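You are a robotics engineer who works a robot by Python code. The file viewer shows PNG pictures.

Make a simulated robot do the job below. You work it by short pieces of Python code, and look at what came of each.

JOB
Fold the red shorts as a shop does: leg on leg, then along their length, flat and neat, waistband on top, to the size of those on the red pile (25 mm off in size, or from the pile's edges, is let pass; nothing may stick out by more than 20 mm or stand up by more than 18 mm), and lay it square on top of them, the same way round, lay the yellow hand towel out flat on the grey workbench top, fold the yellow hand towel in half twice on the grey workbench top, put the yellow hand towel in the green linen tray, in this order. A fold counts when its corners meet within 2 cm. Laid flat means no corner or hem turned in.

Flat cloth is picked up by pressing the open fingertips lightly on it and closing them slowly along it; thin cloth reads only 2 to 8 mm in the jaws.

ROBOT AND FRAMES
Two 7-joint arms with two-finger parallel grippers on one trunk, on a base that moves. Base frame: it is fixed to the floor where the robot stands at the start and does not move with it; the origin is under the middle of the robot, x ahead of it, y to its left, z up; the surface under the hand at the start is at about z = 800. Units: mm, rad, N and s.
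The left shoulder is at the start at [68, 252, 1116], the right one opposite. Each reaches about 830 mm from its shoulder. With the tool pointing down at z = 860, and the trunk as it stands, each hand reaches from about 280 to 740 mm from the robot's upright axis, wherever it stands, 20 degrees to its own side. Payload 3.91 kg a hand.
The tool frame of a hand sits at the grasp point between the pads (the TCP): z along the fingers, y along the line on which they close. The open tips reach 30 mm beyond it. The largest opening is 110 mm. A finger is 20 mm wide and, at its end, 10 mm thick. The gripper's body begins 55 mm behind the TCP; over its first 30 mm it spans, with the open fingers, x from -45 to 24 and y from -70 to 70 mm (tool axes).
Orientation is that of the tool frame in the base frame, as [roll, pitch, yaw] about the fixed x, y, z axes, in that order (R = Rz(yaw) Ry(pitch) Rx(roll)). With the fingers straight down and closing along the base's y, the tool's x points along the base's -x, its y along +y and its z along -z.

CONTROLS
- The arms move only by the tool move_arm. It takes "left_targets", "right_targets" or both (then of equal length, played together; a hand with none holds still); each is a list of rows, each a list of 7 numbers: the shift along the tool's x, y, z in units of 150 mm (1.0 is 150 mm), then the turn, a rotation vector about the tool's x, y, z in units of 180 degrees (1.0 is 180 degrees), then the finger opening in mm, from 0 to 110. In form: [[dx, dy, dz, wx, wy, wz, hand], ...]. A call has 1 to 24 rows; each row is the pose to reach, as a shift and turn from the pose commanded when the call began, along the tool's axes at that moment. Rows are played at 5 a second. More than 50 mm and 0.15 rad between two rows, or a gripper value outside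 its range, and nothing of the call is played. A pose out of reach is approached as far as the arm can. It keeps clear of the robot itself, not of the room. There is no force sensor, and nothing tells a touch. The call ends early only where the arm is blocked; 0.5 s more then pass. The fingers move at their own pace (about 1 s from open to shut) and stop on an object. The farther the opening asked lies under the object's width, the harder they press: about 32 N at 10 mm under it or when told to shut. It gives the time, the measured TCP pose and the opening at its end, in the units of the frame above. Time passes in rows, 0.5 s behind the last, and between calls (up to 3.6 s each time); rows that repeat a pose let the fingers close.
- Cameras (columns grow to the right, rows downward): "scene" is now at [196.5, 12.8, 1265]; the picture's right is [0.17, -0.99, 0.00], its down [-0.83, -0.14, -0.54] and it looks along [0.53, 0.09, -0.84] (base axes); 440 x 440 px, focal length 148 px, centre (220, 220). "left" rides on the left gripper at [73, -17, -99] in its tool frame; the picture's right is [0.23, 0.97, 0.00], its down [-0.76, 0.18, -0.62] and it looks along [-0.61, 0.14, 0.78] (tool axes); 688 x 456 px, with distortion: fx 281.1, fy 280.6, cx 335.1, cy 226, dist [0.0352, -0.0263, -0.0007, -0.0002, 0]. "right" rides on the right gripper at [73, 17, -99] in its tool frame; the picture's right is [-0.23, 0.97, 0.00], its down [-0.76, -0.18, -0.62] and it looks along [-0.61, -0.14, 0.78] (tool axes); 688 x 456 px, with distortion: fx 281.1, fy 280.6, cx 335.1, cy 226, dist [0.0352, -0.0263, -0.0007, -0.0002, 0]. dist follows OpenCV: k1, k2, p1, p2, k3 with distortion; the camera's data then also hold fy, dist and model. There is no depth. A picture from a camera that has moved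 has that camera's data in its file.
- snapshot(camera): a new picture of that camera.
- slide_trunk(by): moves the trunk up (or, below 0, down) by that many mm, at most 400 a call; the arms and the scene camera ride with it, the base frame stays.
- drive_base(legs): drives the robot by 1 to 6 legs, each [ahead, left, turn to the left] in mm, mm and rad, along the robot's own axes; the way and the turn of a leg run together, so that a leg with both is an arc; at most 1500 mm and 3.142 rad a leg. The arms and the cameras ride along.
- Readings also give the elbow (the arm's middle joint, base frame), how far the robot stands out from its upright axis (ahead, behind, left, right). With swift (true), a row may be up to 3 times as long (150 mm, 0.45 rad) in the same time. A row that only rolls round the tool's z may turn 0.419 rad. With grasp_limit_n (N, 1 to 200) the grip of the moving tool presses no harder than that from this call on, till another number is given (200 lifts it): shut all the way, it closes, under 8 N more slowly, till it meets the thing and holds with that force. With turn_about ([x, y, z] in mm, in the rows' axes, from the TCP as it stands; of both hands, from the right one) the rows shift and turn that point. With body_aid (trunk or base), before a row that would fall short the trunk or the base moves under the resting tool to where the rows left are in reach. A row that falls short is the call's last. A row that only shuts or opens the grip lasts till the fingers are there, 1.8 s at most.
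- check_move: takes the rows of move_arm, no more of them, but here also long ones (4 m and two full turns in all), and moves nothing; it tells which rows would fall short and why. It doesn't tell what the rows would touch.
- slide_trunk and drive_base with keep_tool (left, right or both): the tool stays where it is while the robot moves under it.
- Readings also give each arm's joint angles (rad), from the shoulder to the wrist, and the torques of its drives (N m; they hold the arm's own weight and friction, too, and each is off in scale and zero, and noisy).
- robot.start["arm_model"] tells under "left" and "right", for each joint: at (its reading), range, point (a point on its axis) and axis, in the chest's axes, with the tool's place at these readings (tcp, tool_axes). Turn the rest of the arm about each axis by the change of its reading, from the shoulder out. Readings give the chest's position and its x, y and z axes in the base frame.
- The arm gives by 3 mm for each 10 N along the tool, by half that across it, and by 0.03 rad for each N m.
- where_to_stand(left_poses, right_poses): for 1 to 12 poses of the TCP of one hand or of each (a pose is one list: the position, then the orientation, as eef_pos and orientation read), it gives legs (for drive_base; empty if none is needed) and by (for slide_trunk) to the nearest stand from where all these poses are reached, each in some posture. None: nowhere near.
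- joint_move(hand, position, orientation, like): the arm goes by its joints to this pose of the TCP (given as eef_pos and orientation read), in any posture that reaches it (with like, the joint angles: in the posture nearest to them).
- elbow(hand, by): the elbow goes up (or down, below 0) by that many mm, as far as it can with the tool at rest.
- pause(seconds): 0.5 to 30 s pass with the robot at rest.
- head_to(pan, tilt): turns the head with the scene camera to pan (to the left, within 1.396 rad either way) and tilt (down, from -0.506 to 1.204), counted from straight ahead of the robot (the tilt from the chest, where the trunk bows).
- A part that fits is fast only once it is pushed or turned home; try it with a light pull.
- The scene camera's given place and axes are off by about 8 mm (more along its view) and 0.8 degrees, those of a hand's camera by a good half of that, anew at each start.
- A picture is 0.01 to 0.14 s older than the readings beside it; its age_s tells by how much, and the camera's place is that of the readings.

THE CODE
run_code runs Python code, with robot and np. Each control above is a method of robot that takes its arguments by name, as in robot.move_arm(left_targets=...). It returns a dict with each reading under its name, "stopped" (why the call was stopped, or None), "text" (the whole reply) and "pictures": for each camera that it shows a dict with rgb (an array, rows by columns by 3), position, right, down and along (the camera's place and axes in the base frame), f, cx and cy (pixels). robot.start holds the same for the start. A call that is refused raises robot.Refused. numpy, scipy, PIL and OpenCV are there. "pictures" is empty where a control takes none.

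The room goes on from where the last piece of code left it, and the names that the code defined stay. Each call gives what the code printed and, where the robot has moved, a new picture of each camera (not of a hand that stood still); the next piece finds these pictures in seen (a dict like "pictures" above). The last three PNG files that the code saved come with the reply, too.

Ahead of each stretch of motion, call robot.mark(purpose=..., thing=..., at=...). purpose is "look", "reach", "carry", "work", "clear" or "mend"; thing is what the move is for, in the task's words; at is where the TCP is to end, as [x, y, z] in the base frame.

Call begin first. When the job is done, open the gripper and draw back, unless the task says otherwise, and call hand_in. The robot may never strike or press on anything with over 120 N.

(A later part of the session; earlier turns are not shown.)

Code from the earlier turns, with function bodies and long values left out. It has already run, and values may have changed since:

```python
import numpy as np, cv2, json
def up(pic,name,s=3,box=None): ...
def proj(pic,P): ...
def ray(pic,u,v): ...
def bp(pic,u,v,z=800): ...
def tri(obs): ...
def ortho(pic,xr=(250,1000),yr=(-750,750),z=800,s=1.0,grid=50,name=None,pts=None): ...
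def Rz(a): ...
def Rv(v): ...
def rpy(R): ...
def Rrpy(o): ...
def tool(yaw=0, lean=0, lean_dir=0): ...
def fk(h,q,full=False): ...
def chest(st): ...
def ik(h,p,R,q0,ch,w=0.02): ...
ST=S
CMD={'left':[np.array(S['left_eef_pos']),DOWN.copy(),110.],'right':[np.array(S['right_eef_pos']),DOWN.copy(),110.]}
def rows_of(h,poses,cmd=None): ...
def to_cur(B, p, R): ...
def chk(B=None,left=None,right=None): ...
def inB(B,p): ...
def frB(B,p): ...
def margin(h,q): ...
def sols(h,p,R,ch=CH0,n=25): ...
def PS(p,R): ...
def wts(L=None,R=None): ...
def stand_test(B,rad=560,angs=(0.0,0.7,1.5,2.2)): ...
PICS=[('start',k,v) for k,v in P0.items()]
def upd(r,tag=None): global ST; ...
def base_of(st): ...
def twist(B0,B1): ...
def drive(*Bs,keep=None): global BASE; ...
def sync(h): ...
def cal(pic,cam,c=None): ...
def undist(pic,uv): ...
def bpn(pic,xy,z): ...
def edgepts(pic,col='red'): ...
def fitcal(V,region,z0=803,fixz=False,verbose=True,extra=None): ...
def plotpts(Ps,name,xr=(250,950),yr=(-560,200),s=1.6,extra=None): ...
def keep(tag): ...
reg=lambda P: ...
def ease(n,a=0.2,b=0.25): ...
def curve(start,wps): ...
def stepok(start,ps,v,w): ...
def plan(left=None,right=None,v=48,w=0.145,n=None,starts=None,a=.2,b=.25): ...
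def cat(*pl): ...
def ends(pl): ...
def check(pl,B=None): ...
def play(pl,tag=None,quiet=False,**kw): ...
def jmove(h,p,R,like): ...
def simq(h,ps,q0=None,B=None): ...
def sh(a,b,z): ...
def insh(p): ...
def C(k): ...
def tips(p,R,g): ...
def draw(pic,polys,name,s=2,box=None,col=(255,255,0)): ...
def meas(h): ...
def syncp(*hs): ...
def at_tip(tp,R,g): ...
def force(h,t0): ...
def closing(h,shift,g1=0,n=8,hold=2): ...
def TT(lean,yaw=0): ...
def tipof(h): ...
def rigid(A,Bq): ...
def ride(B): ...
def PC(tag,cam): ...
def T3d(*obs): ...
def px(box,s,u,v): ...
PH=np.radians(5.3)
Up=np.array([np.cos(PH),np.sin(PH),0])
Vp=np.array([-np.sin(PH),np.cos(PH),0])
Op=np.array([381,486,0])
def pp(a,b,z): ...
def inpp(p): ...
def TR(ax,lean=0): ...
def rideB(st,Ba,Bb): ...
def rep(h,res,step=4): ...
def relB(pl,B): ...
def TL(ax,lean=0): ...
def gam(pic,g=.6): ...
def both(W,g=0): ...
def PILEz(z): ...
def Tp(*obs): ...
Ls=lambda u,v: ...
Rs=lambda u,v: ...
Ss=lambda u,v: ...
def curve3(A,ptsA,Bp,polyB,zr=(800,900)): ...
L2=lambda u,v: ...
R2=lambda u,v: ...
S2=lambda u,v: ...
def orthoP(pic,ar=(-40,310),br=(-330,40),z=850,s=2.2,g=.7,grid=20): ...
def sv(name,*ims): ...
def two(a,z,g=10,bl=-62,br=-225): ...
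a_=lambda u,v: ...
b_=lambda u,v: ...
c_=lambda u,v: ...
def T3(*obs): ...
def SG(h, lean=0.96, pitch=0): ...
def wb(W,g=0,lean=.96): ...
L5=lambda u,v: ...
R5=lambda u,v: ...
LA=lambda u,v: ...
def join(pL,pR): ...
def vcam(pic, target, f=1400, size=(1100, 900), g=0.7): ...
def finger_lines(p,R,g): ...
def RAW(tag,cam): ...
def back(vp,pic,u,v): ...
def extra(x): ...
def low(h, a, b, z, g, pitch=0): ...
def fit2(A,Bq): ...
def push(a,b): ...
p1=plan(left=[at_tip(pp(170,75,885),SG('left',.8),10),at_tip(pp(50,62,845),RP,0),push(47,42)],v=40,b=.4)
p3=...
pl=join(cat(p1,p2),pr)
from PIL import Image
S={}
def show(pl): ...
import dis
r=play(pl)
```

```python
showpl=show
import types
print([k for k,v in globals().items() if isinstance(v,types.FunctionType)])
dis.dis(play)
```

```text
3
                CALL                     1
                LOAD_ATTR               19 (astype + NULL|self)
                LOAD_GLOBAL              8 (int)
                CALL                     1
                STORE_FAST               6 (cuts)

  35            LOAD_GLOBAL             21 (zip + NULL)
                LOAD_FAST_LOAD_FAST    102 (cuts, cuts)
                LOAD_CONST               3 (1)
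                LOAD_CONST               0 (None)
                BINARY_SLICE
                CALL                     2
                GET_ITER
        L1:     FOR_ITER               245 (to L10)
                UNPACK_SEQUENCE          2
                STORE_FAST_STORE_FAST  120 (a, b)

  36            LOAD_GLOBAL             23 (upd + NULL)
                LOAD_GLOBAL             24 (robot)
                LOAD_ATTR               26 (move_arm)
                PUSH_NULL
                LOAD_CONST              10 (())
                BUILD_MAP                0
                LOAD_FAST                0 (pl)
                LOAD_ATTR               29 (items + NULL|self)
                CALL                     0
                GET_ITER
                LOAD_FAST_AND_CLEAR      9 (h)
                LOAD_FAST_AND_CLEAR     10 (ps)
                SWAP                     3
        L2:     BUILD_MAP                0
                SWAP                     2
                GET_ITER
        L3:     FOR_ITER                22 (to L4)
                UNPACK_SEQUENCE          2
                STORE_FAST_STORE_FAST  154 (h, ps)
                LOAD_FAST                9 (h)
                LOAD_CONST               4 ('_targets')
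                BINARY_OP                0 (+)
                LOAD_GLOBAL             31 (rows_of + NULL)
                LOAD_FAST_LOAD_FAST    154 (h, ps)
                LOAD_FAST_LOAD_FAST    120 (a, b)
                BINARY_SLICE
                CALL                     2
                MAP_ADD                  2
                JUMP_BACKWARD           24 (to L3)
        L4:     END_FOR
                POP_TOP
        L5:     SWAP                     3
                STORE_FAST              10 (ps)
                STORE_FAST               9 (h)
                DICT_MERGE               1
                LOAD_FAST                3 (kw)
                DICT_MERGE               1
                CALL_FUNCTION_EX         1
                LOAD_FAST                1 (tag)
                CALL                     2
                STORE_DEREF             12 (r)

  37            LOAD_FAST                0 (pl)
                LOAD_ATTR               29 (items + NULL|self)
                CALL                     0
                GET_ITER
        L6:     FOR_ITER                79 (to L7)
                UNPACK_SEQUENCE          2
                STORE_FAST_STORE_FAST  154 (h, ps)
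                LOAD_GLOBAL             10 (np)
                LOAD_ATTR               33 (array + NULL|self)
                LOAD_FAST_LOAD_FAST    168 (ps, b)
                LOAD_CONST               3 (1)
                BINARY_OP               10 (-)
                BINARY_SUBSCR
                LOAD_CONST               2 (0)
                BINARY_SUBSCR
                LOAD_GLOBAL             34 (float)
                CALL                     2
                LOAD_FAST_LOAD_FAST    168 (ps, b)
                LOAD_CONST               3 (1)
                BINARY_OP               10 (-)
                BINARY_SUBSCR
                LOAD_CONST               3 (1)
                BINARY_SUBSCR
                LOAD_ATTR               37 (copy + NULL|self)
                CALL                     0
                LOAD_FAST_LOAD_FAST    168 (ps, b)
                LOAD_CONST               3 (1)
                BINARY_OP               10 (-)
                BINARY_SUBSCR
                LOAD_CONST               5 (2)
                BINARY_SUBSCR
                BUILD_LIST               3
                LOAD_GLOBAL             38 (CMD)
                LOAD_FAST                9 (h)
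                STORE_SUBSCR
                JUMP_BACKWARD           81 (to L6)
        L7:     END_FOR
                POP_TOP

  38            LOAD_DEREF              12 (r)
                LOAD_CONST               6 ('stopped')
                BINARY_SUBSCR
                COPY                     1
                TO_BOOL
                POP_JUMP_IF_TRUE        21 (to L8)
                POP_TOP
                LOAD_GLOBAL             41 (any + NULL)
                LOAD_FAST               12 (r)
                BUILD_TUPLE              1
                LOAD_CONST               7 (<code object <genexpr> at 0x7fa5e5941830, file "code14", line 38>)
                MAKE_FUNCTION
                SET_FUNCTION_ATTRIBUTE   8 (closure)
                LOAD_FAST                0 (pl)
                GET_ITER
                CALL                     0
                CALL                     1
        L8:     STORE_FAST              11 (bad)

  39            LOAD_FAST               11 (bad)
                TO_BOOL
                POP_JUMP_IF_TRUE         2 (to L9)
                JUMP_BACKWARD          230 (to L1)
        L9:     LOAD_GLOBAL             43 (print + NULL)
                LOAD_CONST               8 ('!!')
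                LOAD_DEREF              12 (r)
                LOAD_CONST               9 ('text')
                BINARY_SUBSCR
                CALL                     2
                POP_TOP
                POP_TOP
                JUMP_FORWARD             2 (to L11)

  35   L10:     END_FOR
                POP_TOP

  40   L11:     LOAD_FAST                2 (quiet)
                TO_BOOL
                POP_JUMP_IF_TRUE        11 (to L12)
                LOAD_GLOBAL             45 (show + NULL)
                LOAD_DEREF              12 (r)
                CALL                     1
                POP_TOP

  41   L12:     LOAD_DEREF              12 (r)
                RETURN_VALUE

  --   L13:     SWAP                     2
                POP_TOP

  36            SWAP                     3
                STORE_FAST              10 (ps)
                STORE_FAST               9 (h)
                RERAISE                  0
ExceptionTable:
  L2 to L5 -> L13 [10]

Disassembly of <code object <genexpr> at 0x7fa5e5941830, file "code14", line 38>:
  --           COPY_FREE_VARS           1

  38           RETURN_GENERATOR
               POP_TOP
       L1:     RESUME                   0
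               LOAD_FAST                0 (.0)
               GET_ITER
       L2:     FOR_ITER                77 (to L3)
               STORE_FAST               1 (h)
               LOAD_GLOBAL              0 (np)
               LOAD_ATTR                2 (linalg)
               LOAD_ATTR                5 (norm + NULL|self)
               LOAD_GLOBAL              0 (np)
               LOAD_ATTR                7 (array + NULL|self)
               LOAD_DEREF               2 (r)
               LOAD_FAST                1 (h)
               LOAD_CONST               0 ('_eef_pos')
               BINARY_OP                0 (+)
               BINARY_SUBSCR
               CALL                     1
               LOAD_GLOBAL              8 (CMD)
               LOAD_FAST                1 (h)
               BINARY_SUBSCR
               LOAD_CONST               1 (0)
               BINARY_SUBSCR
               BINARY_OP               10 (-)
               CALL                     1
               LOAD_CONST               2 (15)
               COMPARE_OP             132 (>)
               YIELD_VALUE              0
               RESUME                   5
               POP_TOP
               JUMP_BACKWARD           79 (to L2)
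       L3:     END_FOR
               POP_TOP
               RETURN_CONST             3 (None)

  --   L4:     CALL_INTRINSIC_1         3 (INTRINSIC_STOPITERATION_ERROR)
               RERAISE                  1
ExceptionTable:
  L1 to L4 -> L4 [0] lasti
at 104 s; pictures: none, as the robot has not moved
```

```python
def show(r):
    print('t',r.get('time'),'stopped',r.get('stopped'))
    for h in ('left','right'):
        try:
            p=np.array(ST[h+'_eef_pos']); 
            print(h,'pos',p,'err',np.round(p-CMD[h][0],1),'open',[ST[k] for k in ST if k.startswith(h) and 'open' in k],'q',np.round(ST[h+'_joint angles'],2).tolist())
        except Exception as e: print(h,e)
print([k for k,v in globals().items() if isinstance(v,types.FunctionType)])
print([k for k in ST if k not in ('pictures','text')])
show(ST)
print(list(RAW.keys())[-12:])
```

```text
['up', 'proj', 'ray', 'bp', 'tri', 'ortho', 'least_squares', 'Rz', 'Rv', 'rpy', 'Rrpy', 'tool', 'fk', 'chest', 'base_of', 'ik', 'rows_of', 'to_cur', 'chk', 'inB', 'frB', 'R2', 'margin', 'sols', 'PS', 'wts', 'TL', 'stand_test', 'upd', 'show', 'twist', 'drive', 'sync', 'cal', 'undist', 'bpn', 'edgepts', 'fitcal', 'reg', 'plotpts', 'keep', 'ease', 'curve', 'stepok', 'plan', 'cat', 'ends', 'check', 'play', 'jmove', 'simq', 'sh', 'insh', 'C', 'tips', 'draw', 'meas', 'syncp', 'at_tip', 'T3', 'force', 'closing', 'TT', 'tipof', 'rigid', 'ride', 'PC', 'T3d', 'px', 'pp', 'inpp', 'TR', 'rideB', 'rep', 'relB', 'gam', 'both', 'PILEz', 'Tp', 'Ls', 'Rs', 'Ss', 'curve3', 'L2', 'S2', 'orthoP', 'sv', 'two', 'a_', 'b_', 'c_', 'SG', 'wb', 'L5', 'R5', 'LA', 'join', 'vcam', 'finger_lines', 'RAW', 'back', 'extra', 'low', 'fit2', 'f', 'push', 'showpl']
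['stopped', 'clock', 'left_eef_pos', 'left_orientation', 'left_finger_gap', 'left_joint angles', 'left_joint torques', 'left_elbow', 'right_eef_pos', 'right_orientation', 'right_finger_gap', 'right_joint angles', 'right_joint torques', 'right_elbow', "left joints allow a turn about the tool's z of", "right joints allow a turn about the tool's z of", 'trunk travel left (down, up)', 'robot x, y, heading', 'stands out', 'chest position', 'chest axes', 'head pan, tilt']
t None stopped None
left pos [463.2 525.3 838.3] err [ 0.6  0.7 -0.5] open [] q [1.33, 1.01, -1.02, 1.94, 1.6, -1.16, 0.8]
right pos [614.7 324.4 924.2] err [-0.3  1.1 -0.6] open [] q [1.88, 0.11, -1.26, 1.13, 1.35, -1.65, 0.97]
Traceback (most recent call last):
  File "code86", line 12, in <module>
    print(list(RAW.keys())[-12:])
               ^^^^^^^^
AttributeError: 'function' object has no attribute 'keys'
at 104 s; pictures: none, as the robot has not moved
```

```python
def show(r):
    print('t',r.get('clock'),'stopped',r.get('stopped'))
    for h in ('left','right'):
        p=np.array(r[h+'_eef_pos'])
        print(h,'pos',p,'err',np.round(p-CMD[h][0],1),'gap',r[h+'_finger_gap'],'q',np.round(r[h+'_joint angles'],2).tolist())
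keep('push1')
print(seen.keys())
refP=np.array([(275.3,-194.1,806),(202.3,-289.6,804),(189.1,-307.7,803),(267.4,10.4,823)])
outl=[pp(3,5,828),pp(267,5,828),pp(267,-187,828),pp(197,-225,828),pp(197,-302,828),pp(3,-302,828),pp(3,5,828)]
P=C('right'); 
def mark_pts(pic,pts,name,s=2,box=None,g=0.7,polys=()):
    from PIL import ImageDraw
    rgb=gam(pic,g)['rgb'] if isinstance(gam(pic,g),dict) else gam(pic,g)
    im=Image.fromarray(rgb)
    if box is None: box=(0,0,im.width,im.height)
    im=im.crop(box).resize((int((box[2]-box[0])*s),int((box[3]-box[1])*s)),Image.BICUBIC)
    d=ImageDraw.Draw(im)
    def q(p):
        u,v=np.ravel(proj(pic,np.array(p,float)))[:2]; return ((u+.5-box[0])*s,(v+.5-box[1])*s)
    for p in pts:
        x,y=q(p); d.ellipse([x-3,y-3,x+3,y+3],outline=(0,255,255))
    for po in polys:
        pts2=[]
        for a,b in zip(po[:-1],po[1:]):
            for t in np.linspace(0,1,12): pts2.append(q(np.array(a)*(1-t)+np.array(b)*t))
        d.line(pts2,fill=(255,255,0))
    if name: im.save(name)
    return im
mark_pts(C('right'),[pp(*x) for x in refP],'a.png',2,polys=[outl])
mark_pts(C('scene'),[pp(*x) for x in refP],'b.png',7,(160,155,300,270),polys=[outl])
mark_pts(C('left'),[pp(*x) for x in refP],'c.png',2,polys=[outl])
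```

```text
dict_keys(['scene', 'right', 'left'])
at 104 s; pictures: a.png, b.png, c.png
```

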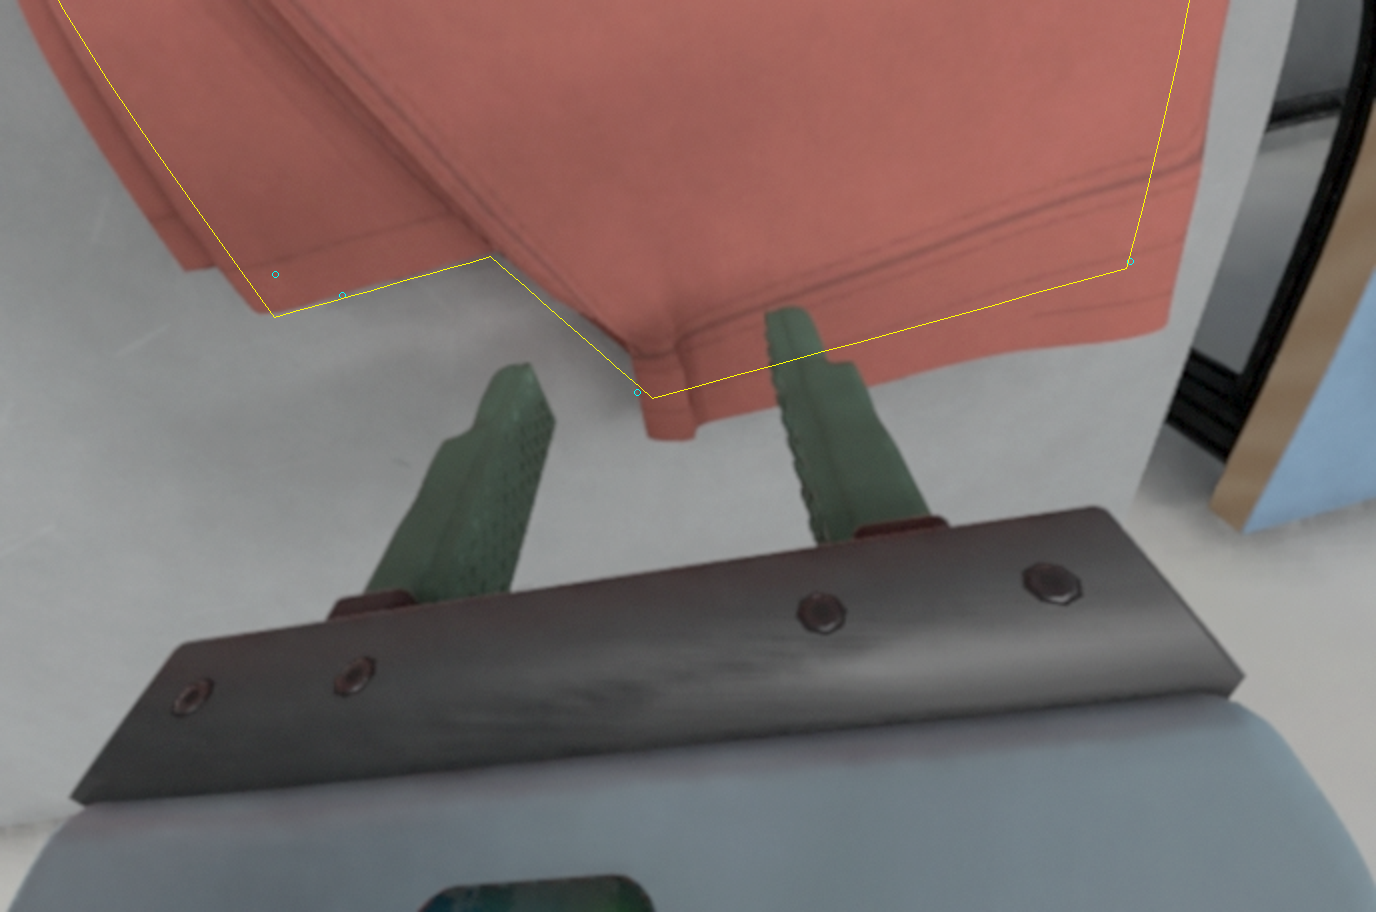

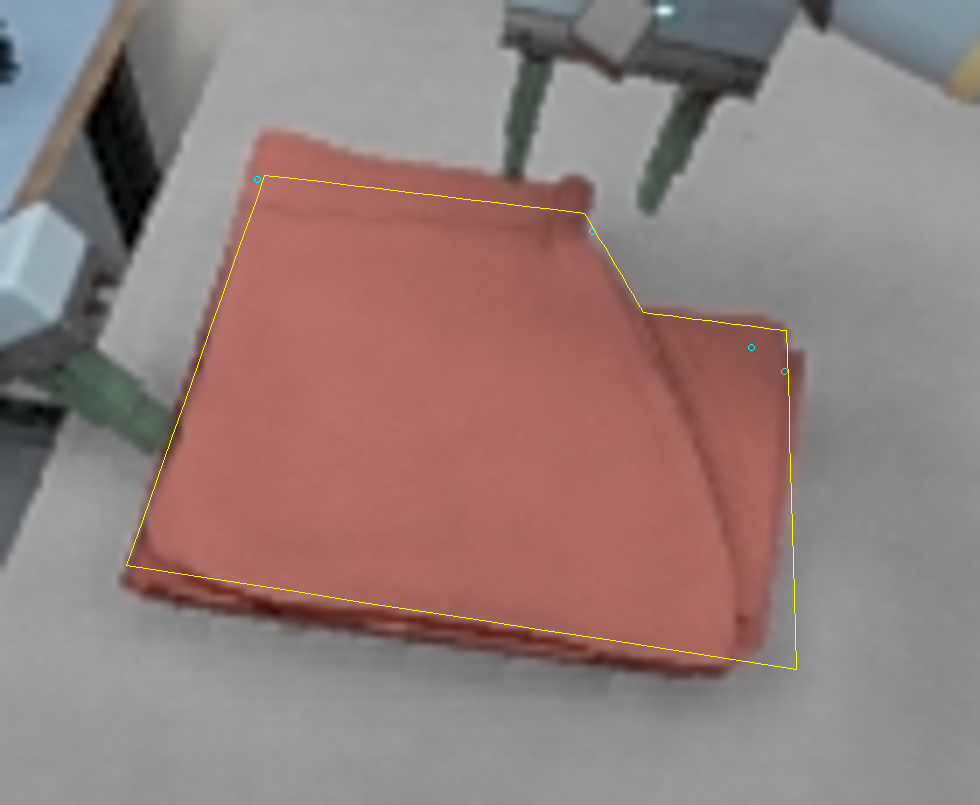

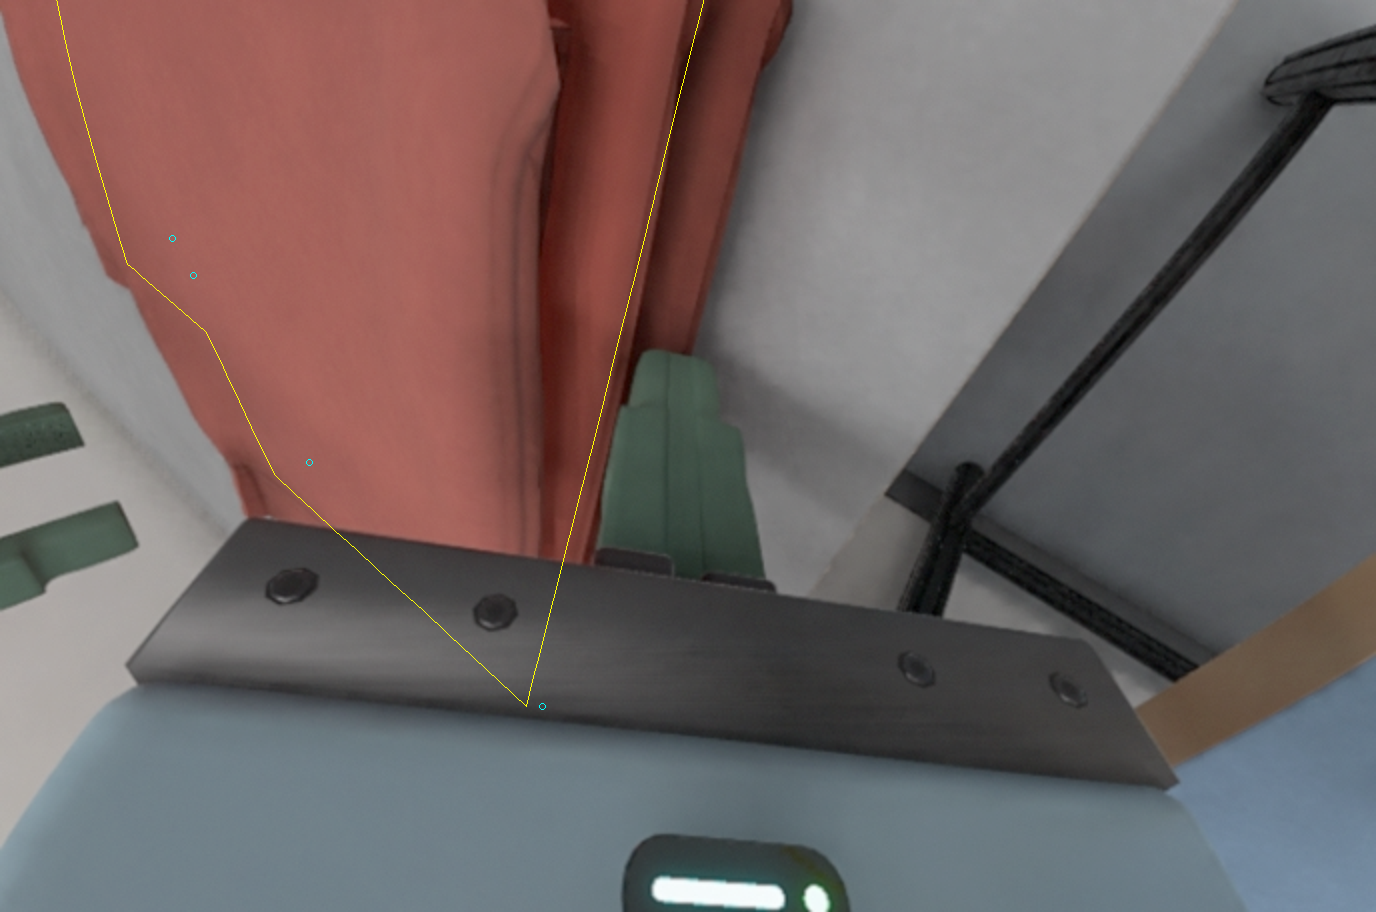

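```python
robot.mark(purpose='reach',thing='red shorts',at=[float(x) for x in p3['left'][-1][0]])
r=play(p3)
```

```text
t 106.2 stopped None
left pos [658.  567.1 874.8] err [ 2.3  0.3 -1.2] gap 44.0 q [1.63, 0.46, -0.87, 0.6, 2.0, -1.53, -0.05]
right pos [614.8 324.3 924.1] err [-0.2  1.  -0.7] gap 58.5 q [1.9, 0.11, -1.28, 1.12, 1.37, -1.64, 0.97]
at 106 s; pictures: scene, left
```

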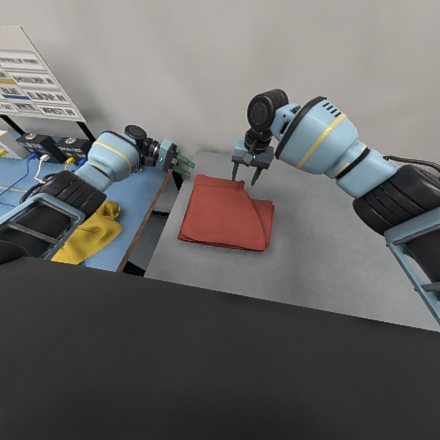

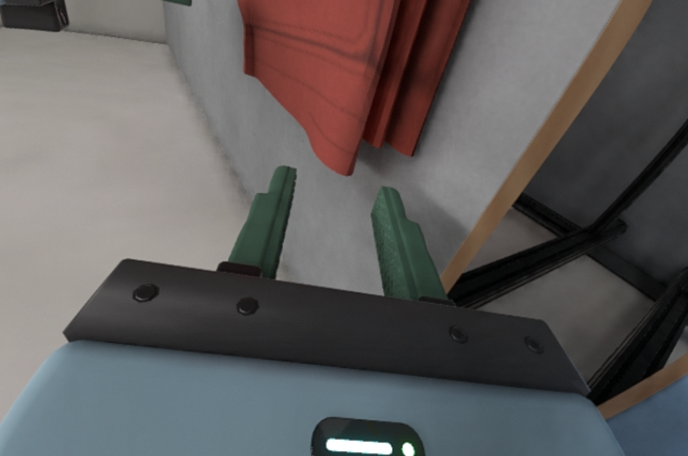

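```python
keep('push2')
mark_pts(C('left'),[pp(*x) for x in refP],'a.png',4,(220,0,500,230),polys=[outl])
mark_pts(C('scene'),[pp(*x) for x in refP],'b.png',7,(160,155,300,270),polys=[outl])
for nm,(u,v),z in [('top far-left',(380,149),823),('low far-left',(413,156),803)]:
    print(nm,inpp(bp(C('left'),u,v,z)))
```

```text
top far-left [264.7  12.8]
low far-left [265.3  21.9]
at 106 s; pictures: a.png, b.png
```

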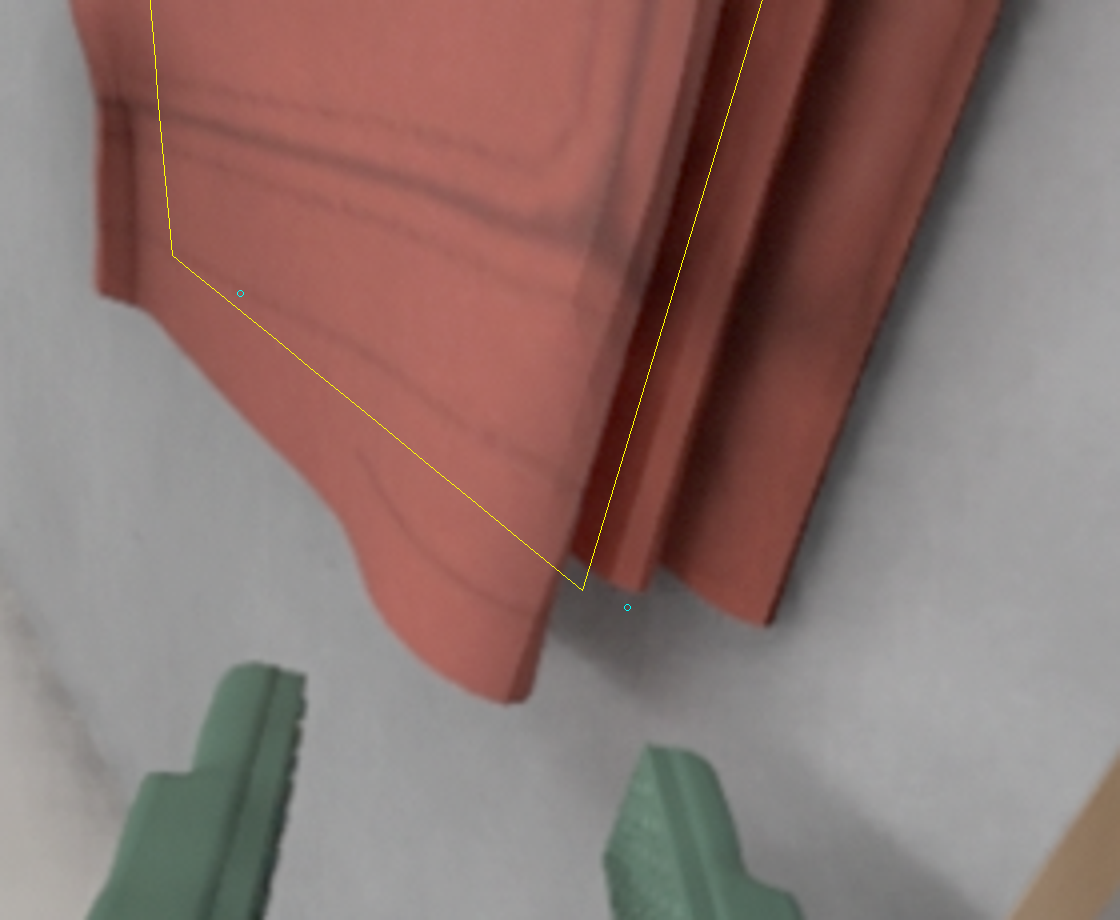

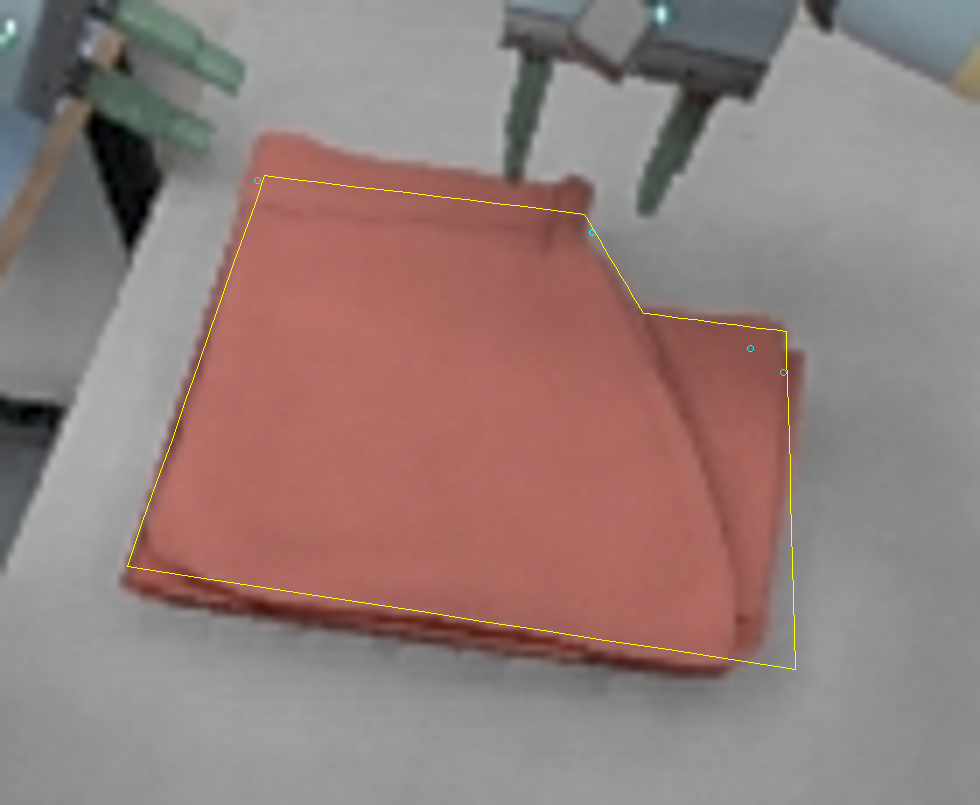

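```python
print(type(PICS),len(PICS))
for e in PICS:
    try: print(e[0],e[1],np.round(e[2]['position']) if isinstance(e[2],dict) else e[2])
    except Exception as ex: print(type(e), ex, [type(x) for x in e]); break
```

```text
<class 'list'> 81
start scene [ 196.   13. 1265.]
start right [ 212. -396. 1148.]
start left [ 359.  -30. 1191.]
B1 scene [ 188.   68. 1265.]
B1 right [-138. -181. 1148.]
B1 left [ 246.  -90. 1190.]
hover1 scene [ 188.   69. 1265.]
hover1 right [255. 103. 972.]
hover1 left [700.  46. 972.]
pinch1 scene [ 187.   69. 1265.]
pinch1 right [251. 105. 931.]
pinch1 left [694.  57. 933.]
lift1 scene [ 188.   70. 1268.]
lift1 right [ 265.  -27. 1106.]
lift1 left [ 690.  -33. 1033.]
drive2 scene [ 258. -302. 1268.]
drive2 right [ 363. -370. 1106.]
drive2 left [ 768. -244. 1031.]
laid1 scene [ 258. -302. 1268.]
laid1 right [ 407. -546.  925.]
laid1 left [ 785. -321.  932.]
fold1 scene [ 259. -302. 1267.]
fold1 right [ 421. -529. 1059.]
fold1 left [ 724. -273. 1060.]
hover2 scene [ 282. -257. 1267.]
hover2 right [ 627. -468. 1013.]
hover2 left [ 548. -131. 1013.]
half2 scene [ 281. -257. 1268.]
half2 right [ 616. -467.  934.]
half2 left [ 539. -144.  934.]
pinch2 scene [ 281. -257. 1268.]
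pinch2 right [ 617. -468.  934.]
pinch2 left [ 540. -145.  933.]
hang2 scene [ 282. -257. 1268.]
hang2 right [ 750. -425. 1199.]
hang2 left [ 694.  -95. 1200.]
overpile scene [ 143.  369. 1268.]
overpile right [ 596.  168. 1200.]
overpile left [ 565.  502. 1201.]
drape1 scene [ 142.  369. 1270.]
drape1 right [ 497.  175. 1015.]
drape1 left [ 467.  506. 1016.]
drape2 scene [ 142.  369. 1268.]
drape2 right [330. 161. 902.]
drape2 left [302. 491. 906.]
placed scene [ 142.  369. 1268.]
placed right [ 417.  167. 1073.]
placed left [ 390.  500. 1075.]
overwaist scene [ 142.  369. 1270.]
overwaist right [ 624.  250. 1017.]
overwaist left [ 596.  560. 1020.]
press1 scene [ 142.  369. 1266.]
press1 right [600. 222. 970.]
press1 left [583. 568. 966.]
overfold scene [ 142.  369. 1269.]
overfold right [ 423.  191. 1020.]
overfold left [ 398.  498. 1019.]
roll1 scene [ 142.  369. 1268.]
roll1 right [410. 190. 971.]
roll1 left [382. 495. 973.]
afterroll scene [ 142.  369. 1268.]
afterroll right [ 583.  206. 1072.]
afterroll left [ 554.  518. 1076.]
B5 scene [ 216.  305. 1268.]
B5 right [ 656.  144. 1072.]
B5 left [ 627.  454. 1075.]
side scene [ 215.  305. 1269.]
side right [628. 168. 948.]
side left [575. 649. 940.]
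bump scene [ 216.  305. 1267.]
bump right [550. 225. 936.]
bump left [580. 584. 923.]
bump2 scene [ 215.  305. 1268.]
bump2 right [569. 182. 952.]
bump2 left [579. 638. 959.]
push1 scene [ 215.  305. 1268.]
push1 right [ 542.  323. 1024.]
push1 left [385. 556. 930.]
push2 scene [ 215.  305. 1268.]
push2 right [ 542.  322. 1024.]
push2 left [579. 637. 938.]
at 106 s; pictures: none, as the robot has not moved
```

```python
a=orthoP(PC('side','scene'),z=835,s=1.7); b=orthoP(PC('push2','scene'),z=835,s=1.7)
sv('a.png',a,b)
m1=mark_pts(PC('side','left'),[pp(*x) for x in refP],None,2,(200,0,520,260),polys=[outl])
m2=mark_pts(PC('push2','left'),[pp(*x) for x in refP],None,2,(200,0,520,260),polys=[outl])
sv('b.png',m1,m2)
```

```text
at 106 s; pictures: a.png, b.png
```

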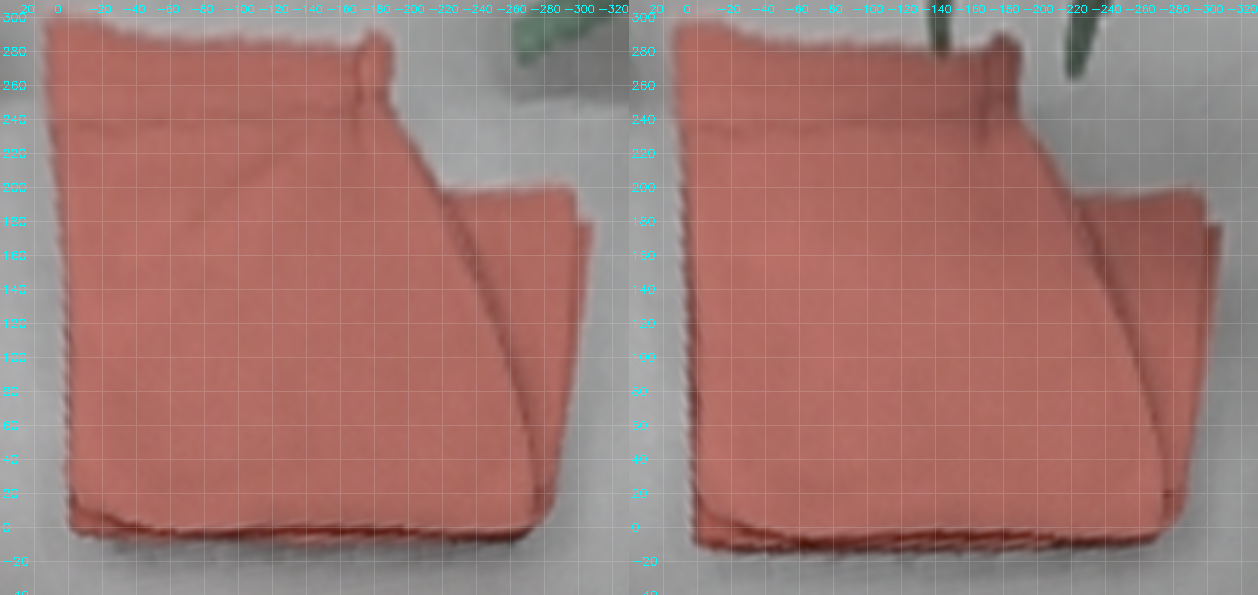

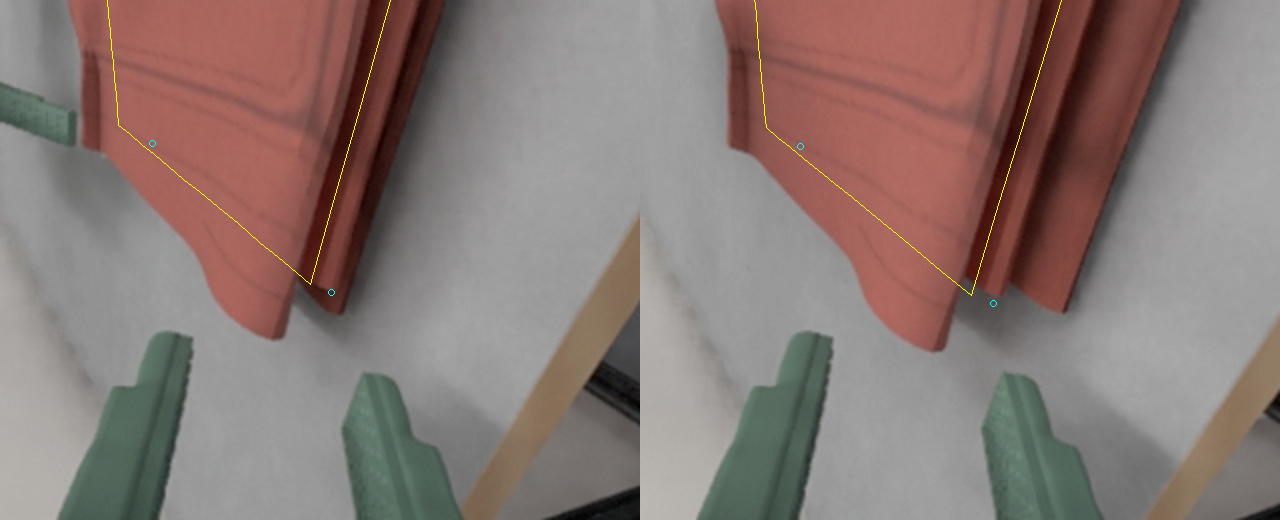

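```python
box=(330,60,470,200)
ims=[mark_pts(PC(t,'left'),[],None,3.2,b) for t,b in (('side',(300,60,440,200)),('bump2',(430,30,570,170)),('push2',(320,60,460,200)))]
sv('a.png',*ims)
mark_pts(PC('push1','left'),[],'b.png',4,(230,0,450,230))
```

```text
at 106 s; pictures: a.png, b.png
```

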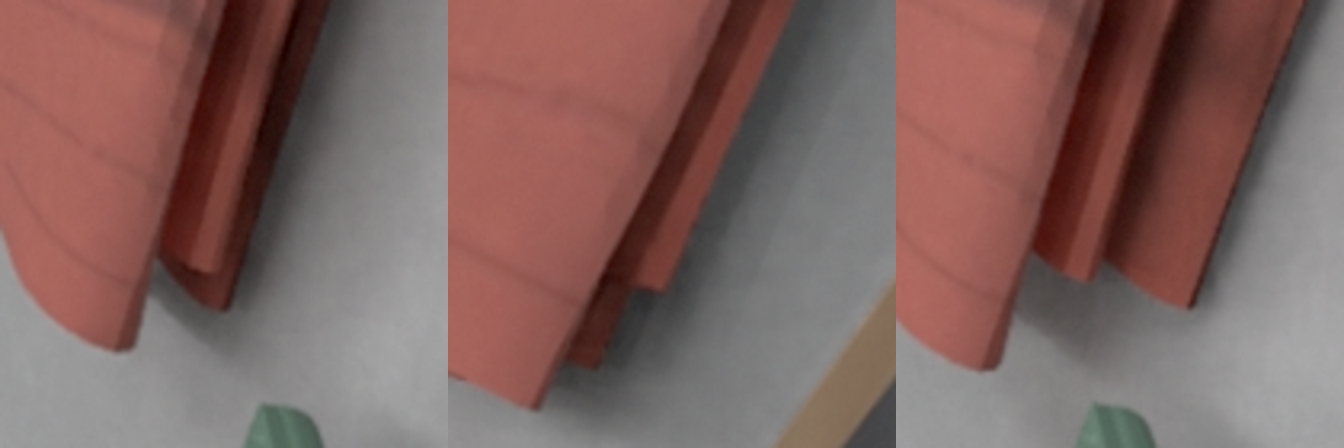

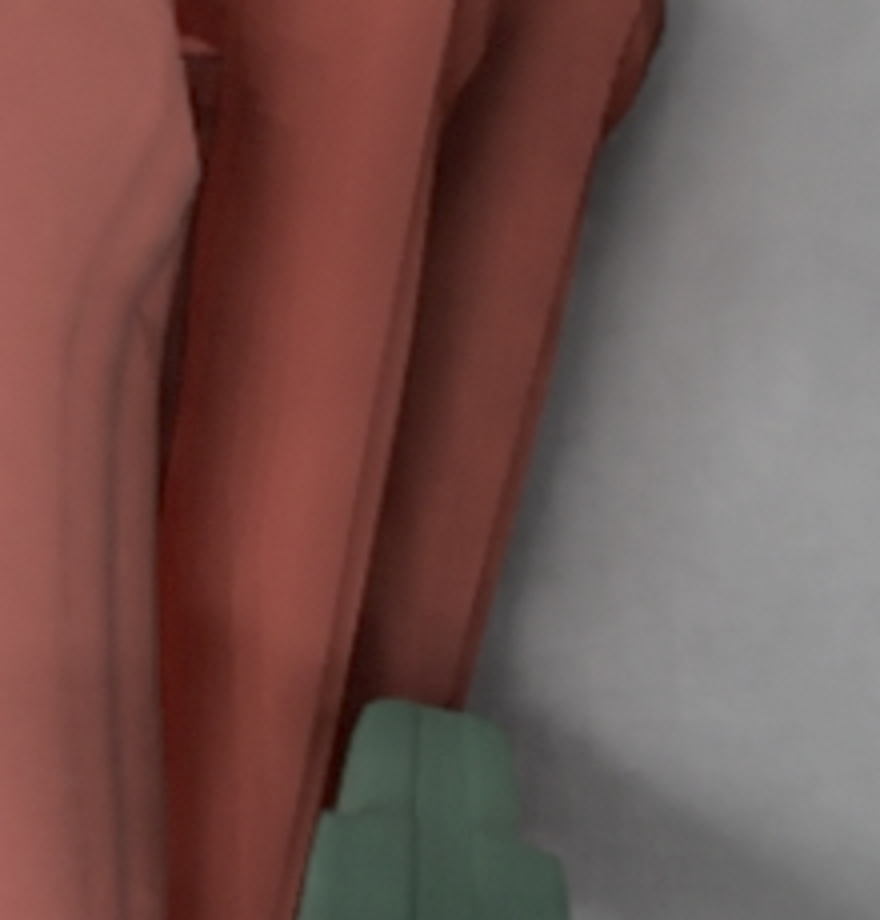

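```python
bs={'side':(300,60,440,200),'bump2':(430,30,570,170),'push2':(320,60,460,200)}
obs={'side':[(212,272),(226,310)],'bump2':[(660-448,291),(596-448,368)],'push2':[(1088-896,279),(1190-896,308)]}
for t in bs:
    P=PC(t,'left')
    print(t,'top',inpp(bp(P,*px(bs[t],3.2,*obs[t][0]),823)),'low',inpp(bp(P,*px(bs[t],3.2,*obs[t][1]),808)))
P=PC('push1','left'); b=(230,0,450,230)
for u,v in [(440,120),(400,420),(335,750)]: print('top edge',inpp(bp(P,*px(b,4,u,v),823)))
for u,v in [(665,20),(605,140),(540,440),(465,705)]: print('low edge',inpp(bp(P,*px(b,4,u,v),808)))
P=PC('push2','left'); b=(220,0,500,230)
for u,v in [(830,5),(730,300),(650,585)]: print('top edge',inpp(bp(P,*px(b,4,u,v),823)))
for u,v in [(1000,5),(885,320),(772,622)]: print('low edge',inpp(bp(P,*px(b,4,u,v),808)))
```

```text
side top [266.5  10.6] low [279.7   2. ]
bump2 top [229.3  59.5] low [246.6  48.2]
push2 top [263.7  11.7] low [263.5  24.8]
top edge [15.7  0.1]
top edge [42.  4.]
top edge [83.5  7. ]
low edge [ 3. 12.]
low edge [13.3  9.9]
low edge [41.7 13.7]
low edge [76.5 15.9]
top edge [194.   10.7]
top edge [224.6  10.4]
top edge [262.2  13.5]
low edge [189.8  21.1]
low edge [222.   23.1]
low edge [262.7  25.3]
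at 106 s; pictures: none, as the robot has not moved
```

```python
Op0=np.array(Op,float).copy()
Op=Op0-3.5*Up+1.0*Vp
print(pp(0,0,0),Op)
L=PC('push2','left'); Rr=PC('push1','right'); Sc=PC('push2','scene')
bl=(220,0,500,230); bsn=(160,155,300,270); br=(0,0,688,456)
print('left corner'); Tp((L,*px(bl,4,520,700)),(Rr,*px(br,2,1166,325)))
print('left band seam');Tp((L,*px(bl,4,610,255)),(Rr,*px(br,2,1200,155)))
print('right corner');Tp((L,*px(bl,4,100,292)),(Rr,*px(br,2,655,438)),(Sc,*px(bsn,7,580,178)))
print('right band seam');Tp((L,*px(bl,4,105,100)),(Rr,*px(br,2,650,356)))
mark_pts(Rr,[],'a.png',4,(200,60,480,260))
mark_pts(PC('bump2','right'),[],'b.png',4,(240,0,500,200))
mark_pts(PC('side','right'),[],'c.png',4,(200,0,480,240))
```

```text
[377.4 486.7   0. ] [377.4 486.7   0. ]
left corner
pile coords [287.1  11.7] z 842.3 [[-3.9, 4.0], [-1.1, -4.2]]
left band seam
pile coords [226.5   6.8] z 842.3 [[-0.9, 1.6], [0.1, -1.3]]
right corner
pile coords [ 279.5 -186.5] z 846.0 [[0.6, -1.4], [5.8, 0.9], [1.0, 0.2]]
right band seam
pile coords [ 240.7 -183.3] z 847.7 [[-0.4, 0.7], [-0.2, -1.0]]
at 106 s; pictures: a.png, b.png, c.png
```

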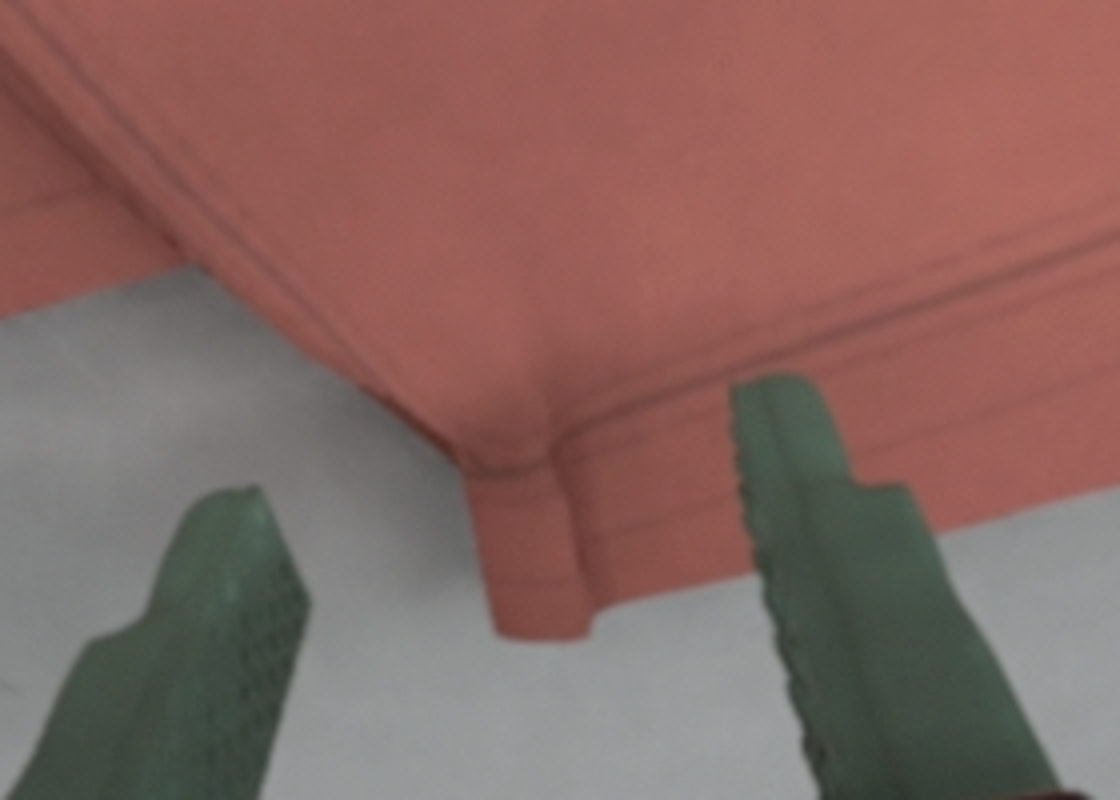

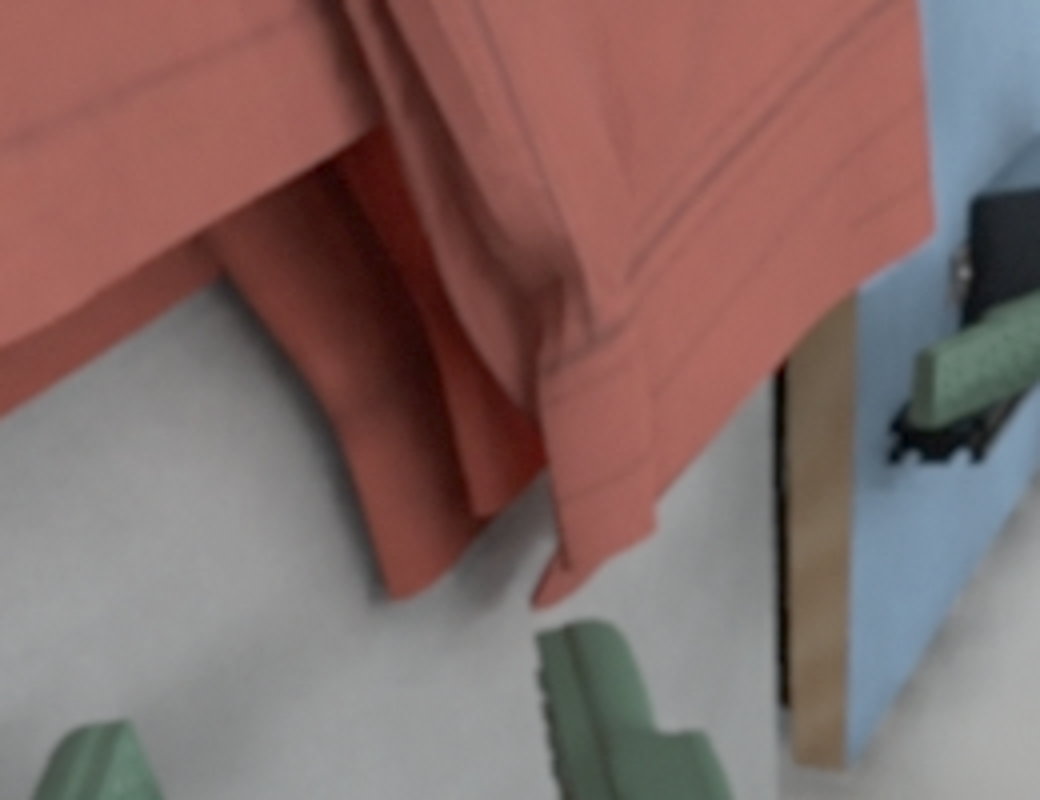

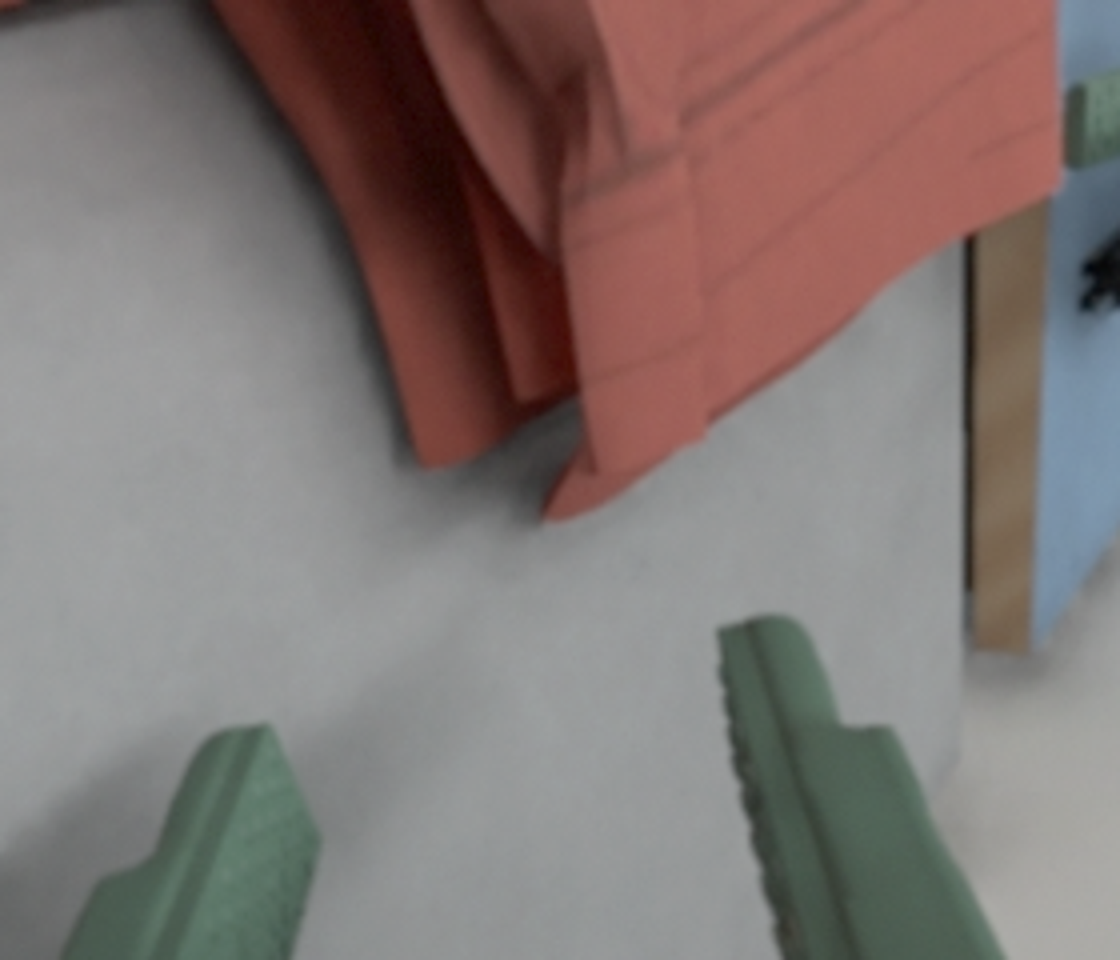

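```python
b4=(200,60,480,260)
for z in (832,843):
    print(z,[inpp(bp(Rr,*px(b4,4,u,v),z)).round(0).tolist() for u,v in [(195,265),(310,355),(380,400),(455,460),(0,318),(100,290)]])
o=orthoP(Rr,ar=(140,310),br=(-330,-110),z=835,s=4.5)
sv('a.png',o)
print(inpp(meas('left')[0]),meas('left')[0], inpp(meas('right')[0]))
w=low('left',283,30,826,50); print(inpp(w[0]+30*w[1][:,2]+25*w[1][:,1]),(w[0]+30*w[1][:,2]+25*w[1][:,1])[2])
```

```text
832 [[199.0, -222.0], [218.0, -210.0], [229.0, -201.0], [245.0, -192.0], [199.0, -256.0], [199.0, -239.0]]
843 [[196.0, -220.0], [214.0, -208.0], [225.0, -200.0], [239.0, -191.0], [196.0, -251.0], [196.0, -235.0]]
[286.8  54.2] [658.  567.1 874.8] [ 221.4 -183.6]
[283.  30.] 826.0
at 106 s; pictures: a.png
```

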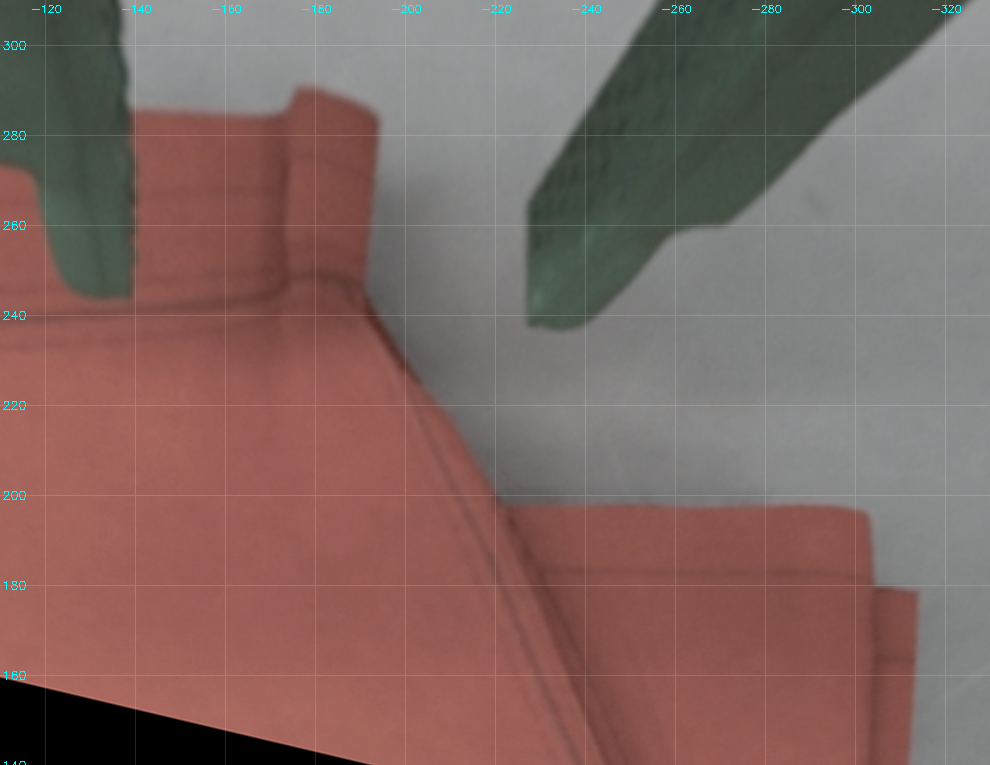

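```python
syncp()
def rp(a,b_in,z_in,g,lam):
    R=tool(PH,lam,PH-np.pi/2)
    tipc=pp(a,b_in,z_in)-g/2*R[:,1]
    return (tipc-30*R[:,2],R,g)
pL=plan(left=[low('left',284,26,824,50),low('left',284,5,822,50),low('left',284,-14,823,50)],v=20)
pR=plan(right=[rp(219,-165,865,58,.12),rp(219,-170,842,58,.12)],v=20)
pl=join(pL,pR)
showpl(pl); print([round((p+30*R[:,2]+g/2*R[:,1])[2]) for p,R,g in pl['left']])
check(pl)
```

```text
left
  tcp [284.8  45.8]  tip [284.8  19.8] g 48  z [  8. -86. -50.]  y [ -5.  50. -87.]
  tcp [283.8  29.3]  tip [283.8   3.2] g 50  z [  8. -86. -50.]  y [ -5.  50. -87.]
  tcp [284.   10.2]  tip [284.  -15.8] g 50  z [  8. -86. -50.]  y [ -5.  50. -87.]
  tcp [284.   -0.4]  tip [284.  -26.4] g 50  z [  8. -86. -50.]  y [ -5.  50. -87.]
right
  tcp [ 220.2 -189.3]  tip [ 220.2 -185.7] g 58  z [ -1.  12. -99.]  y [-9. 99. 12.]
  tcp [ 219.2 -195.9]  tip [ 219.2 -192.3] g 58  z [ -1.  12. -99.]  y [-9. 99. 12.]
  tcp [ 218.9 -200.5]  tip [ 218.9 -196.9] g 58  z [ -1.  12. -99.]  y [-9. 99. 12.]
  tcp [ 219.  -202.4]  tip [ 219.  -198.8] g 58  z [ -1.  12. -99.]  y [-9. 99. 12.]
[828, 823, 822, 823]
rows 4 | every row is in reach
at 106 s; pictures: scene
```

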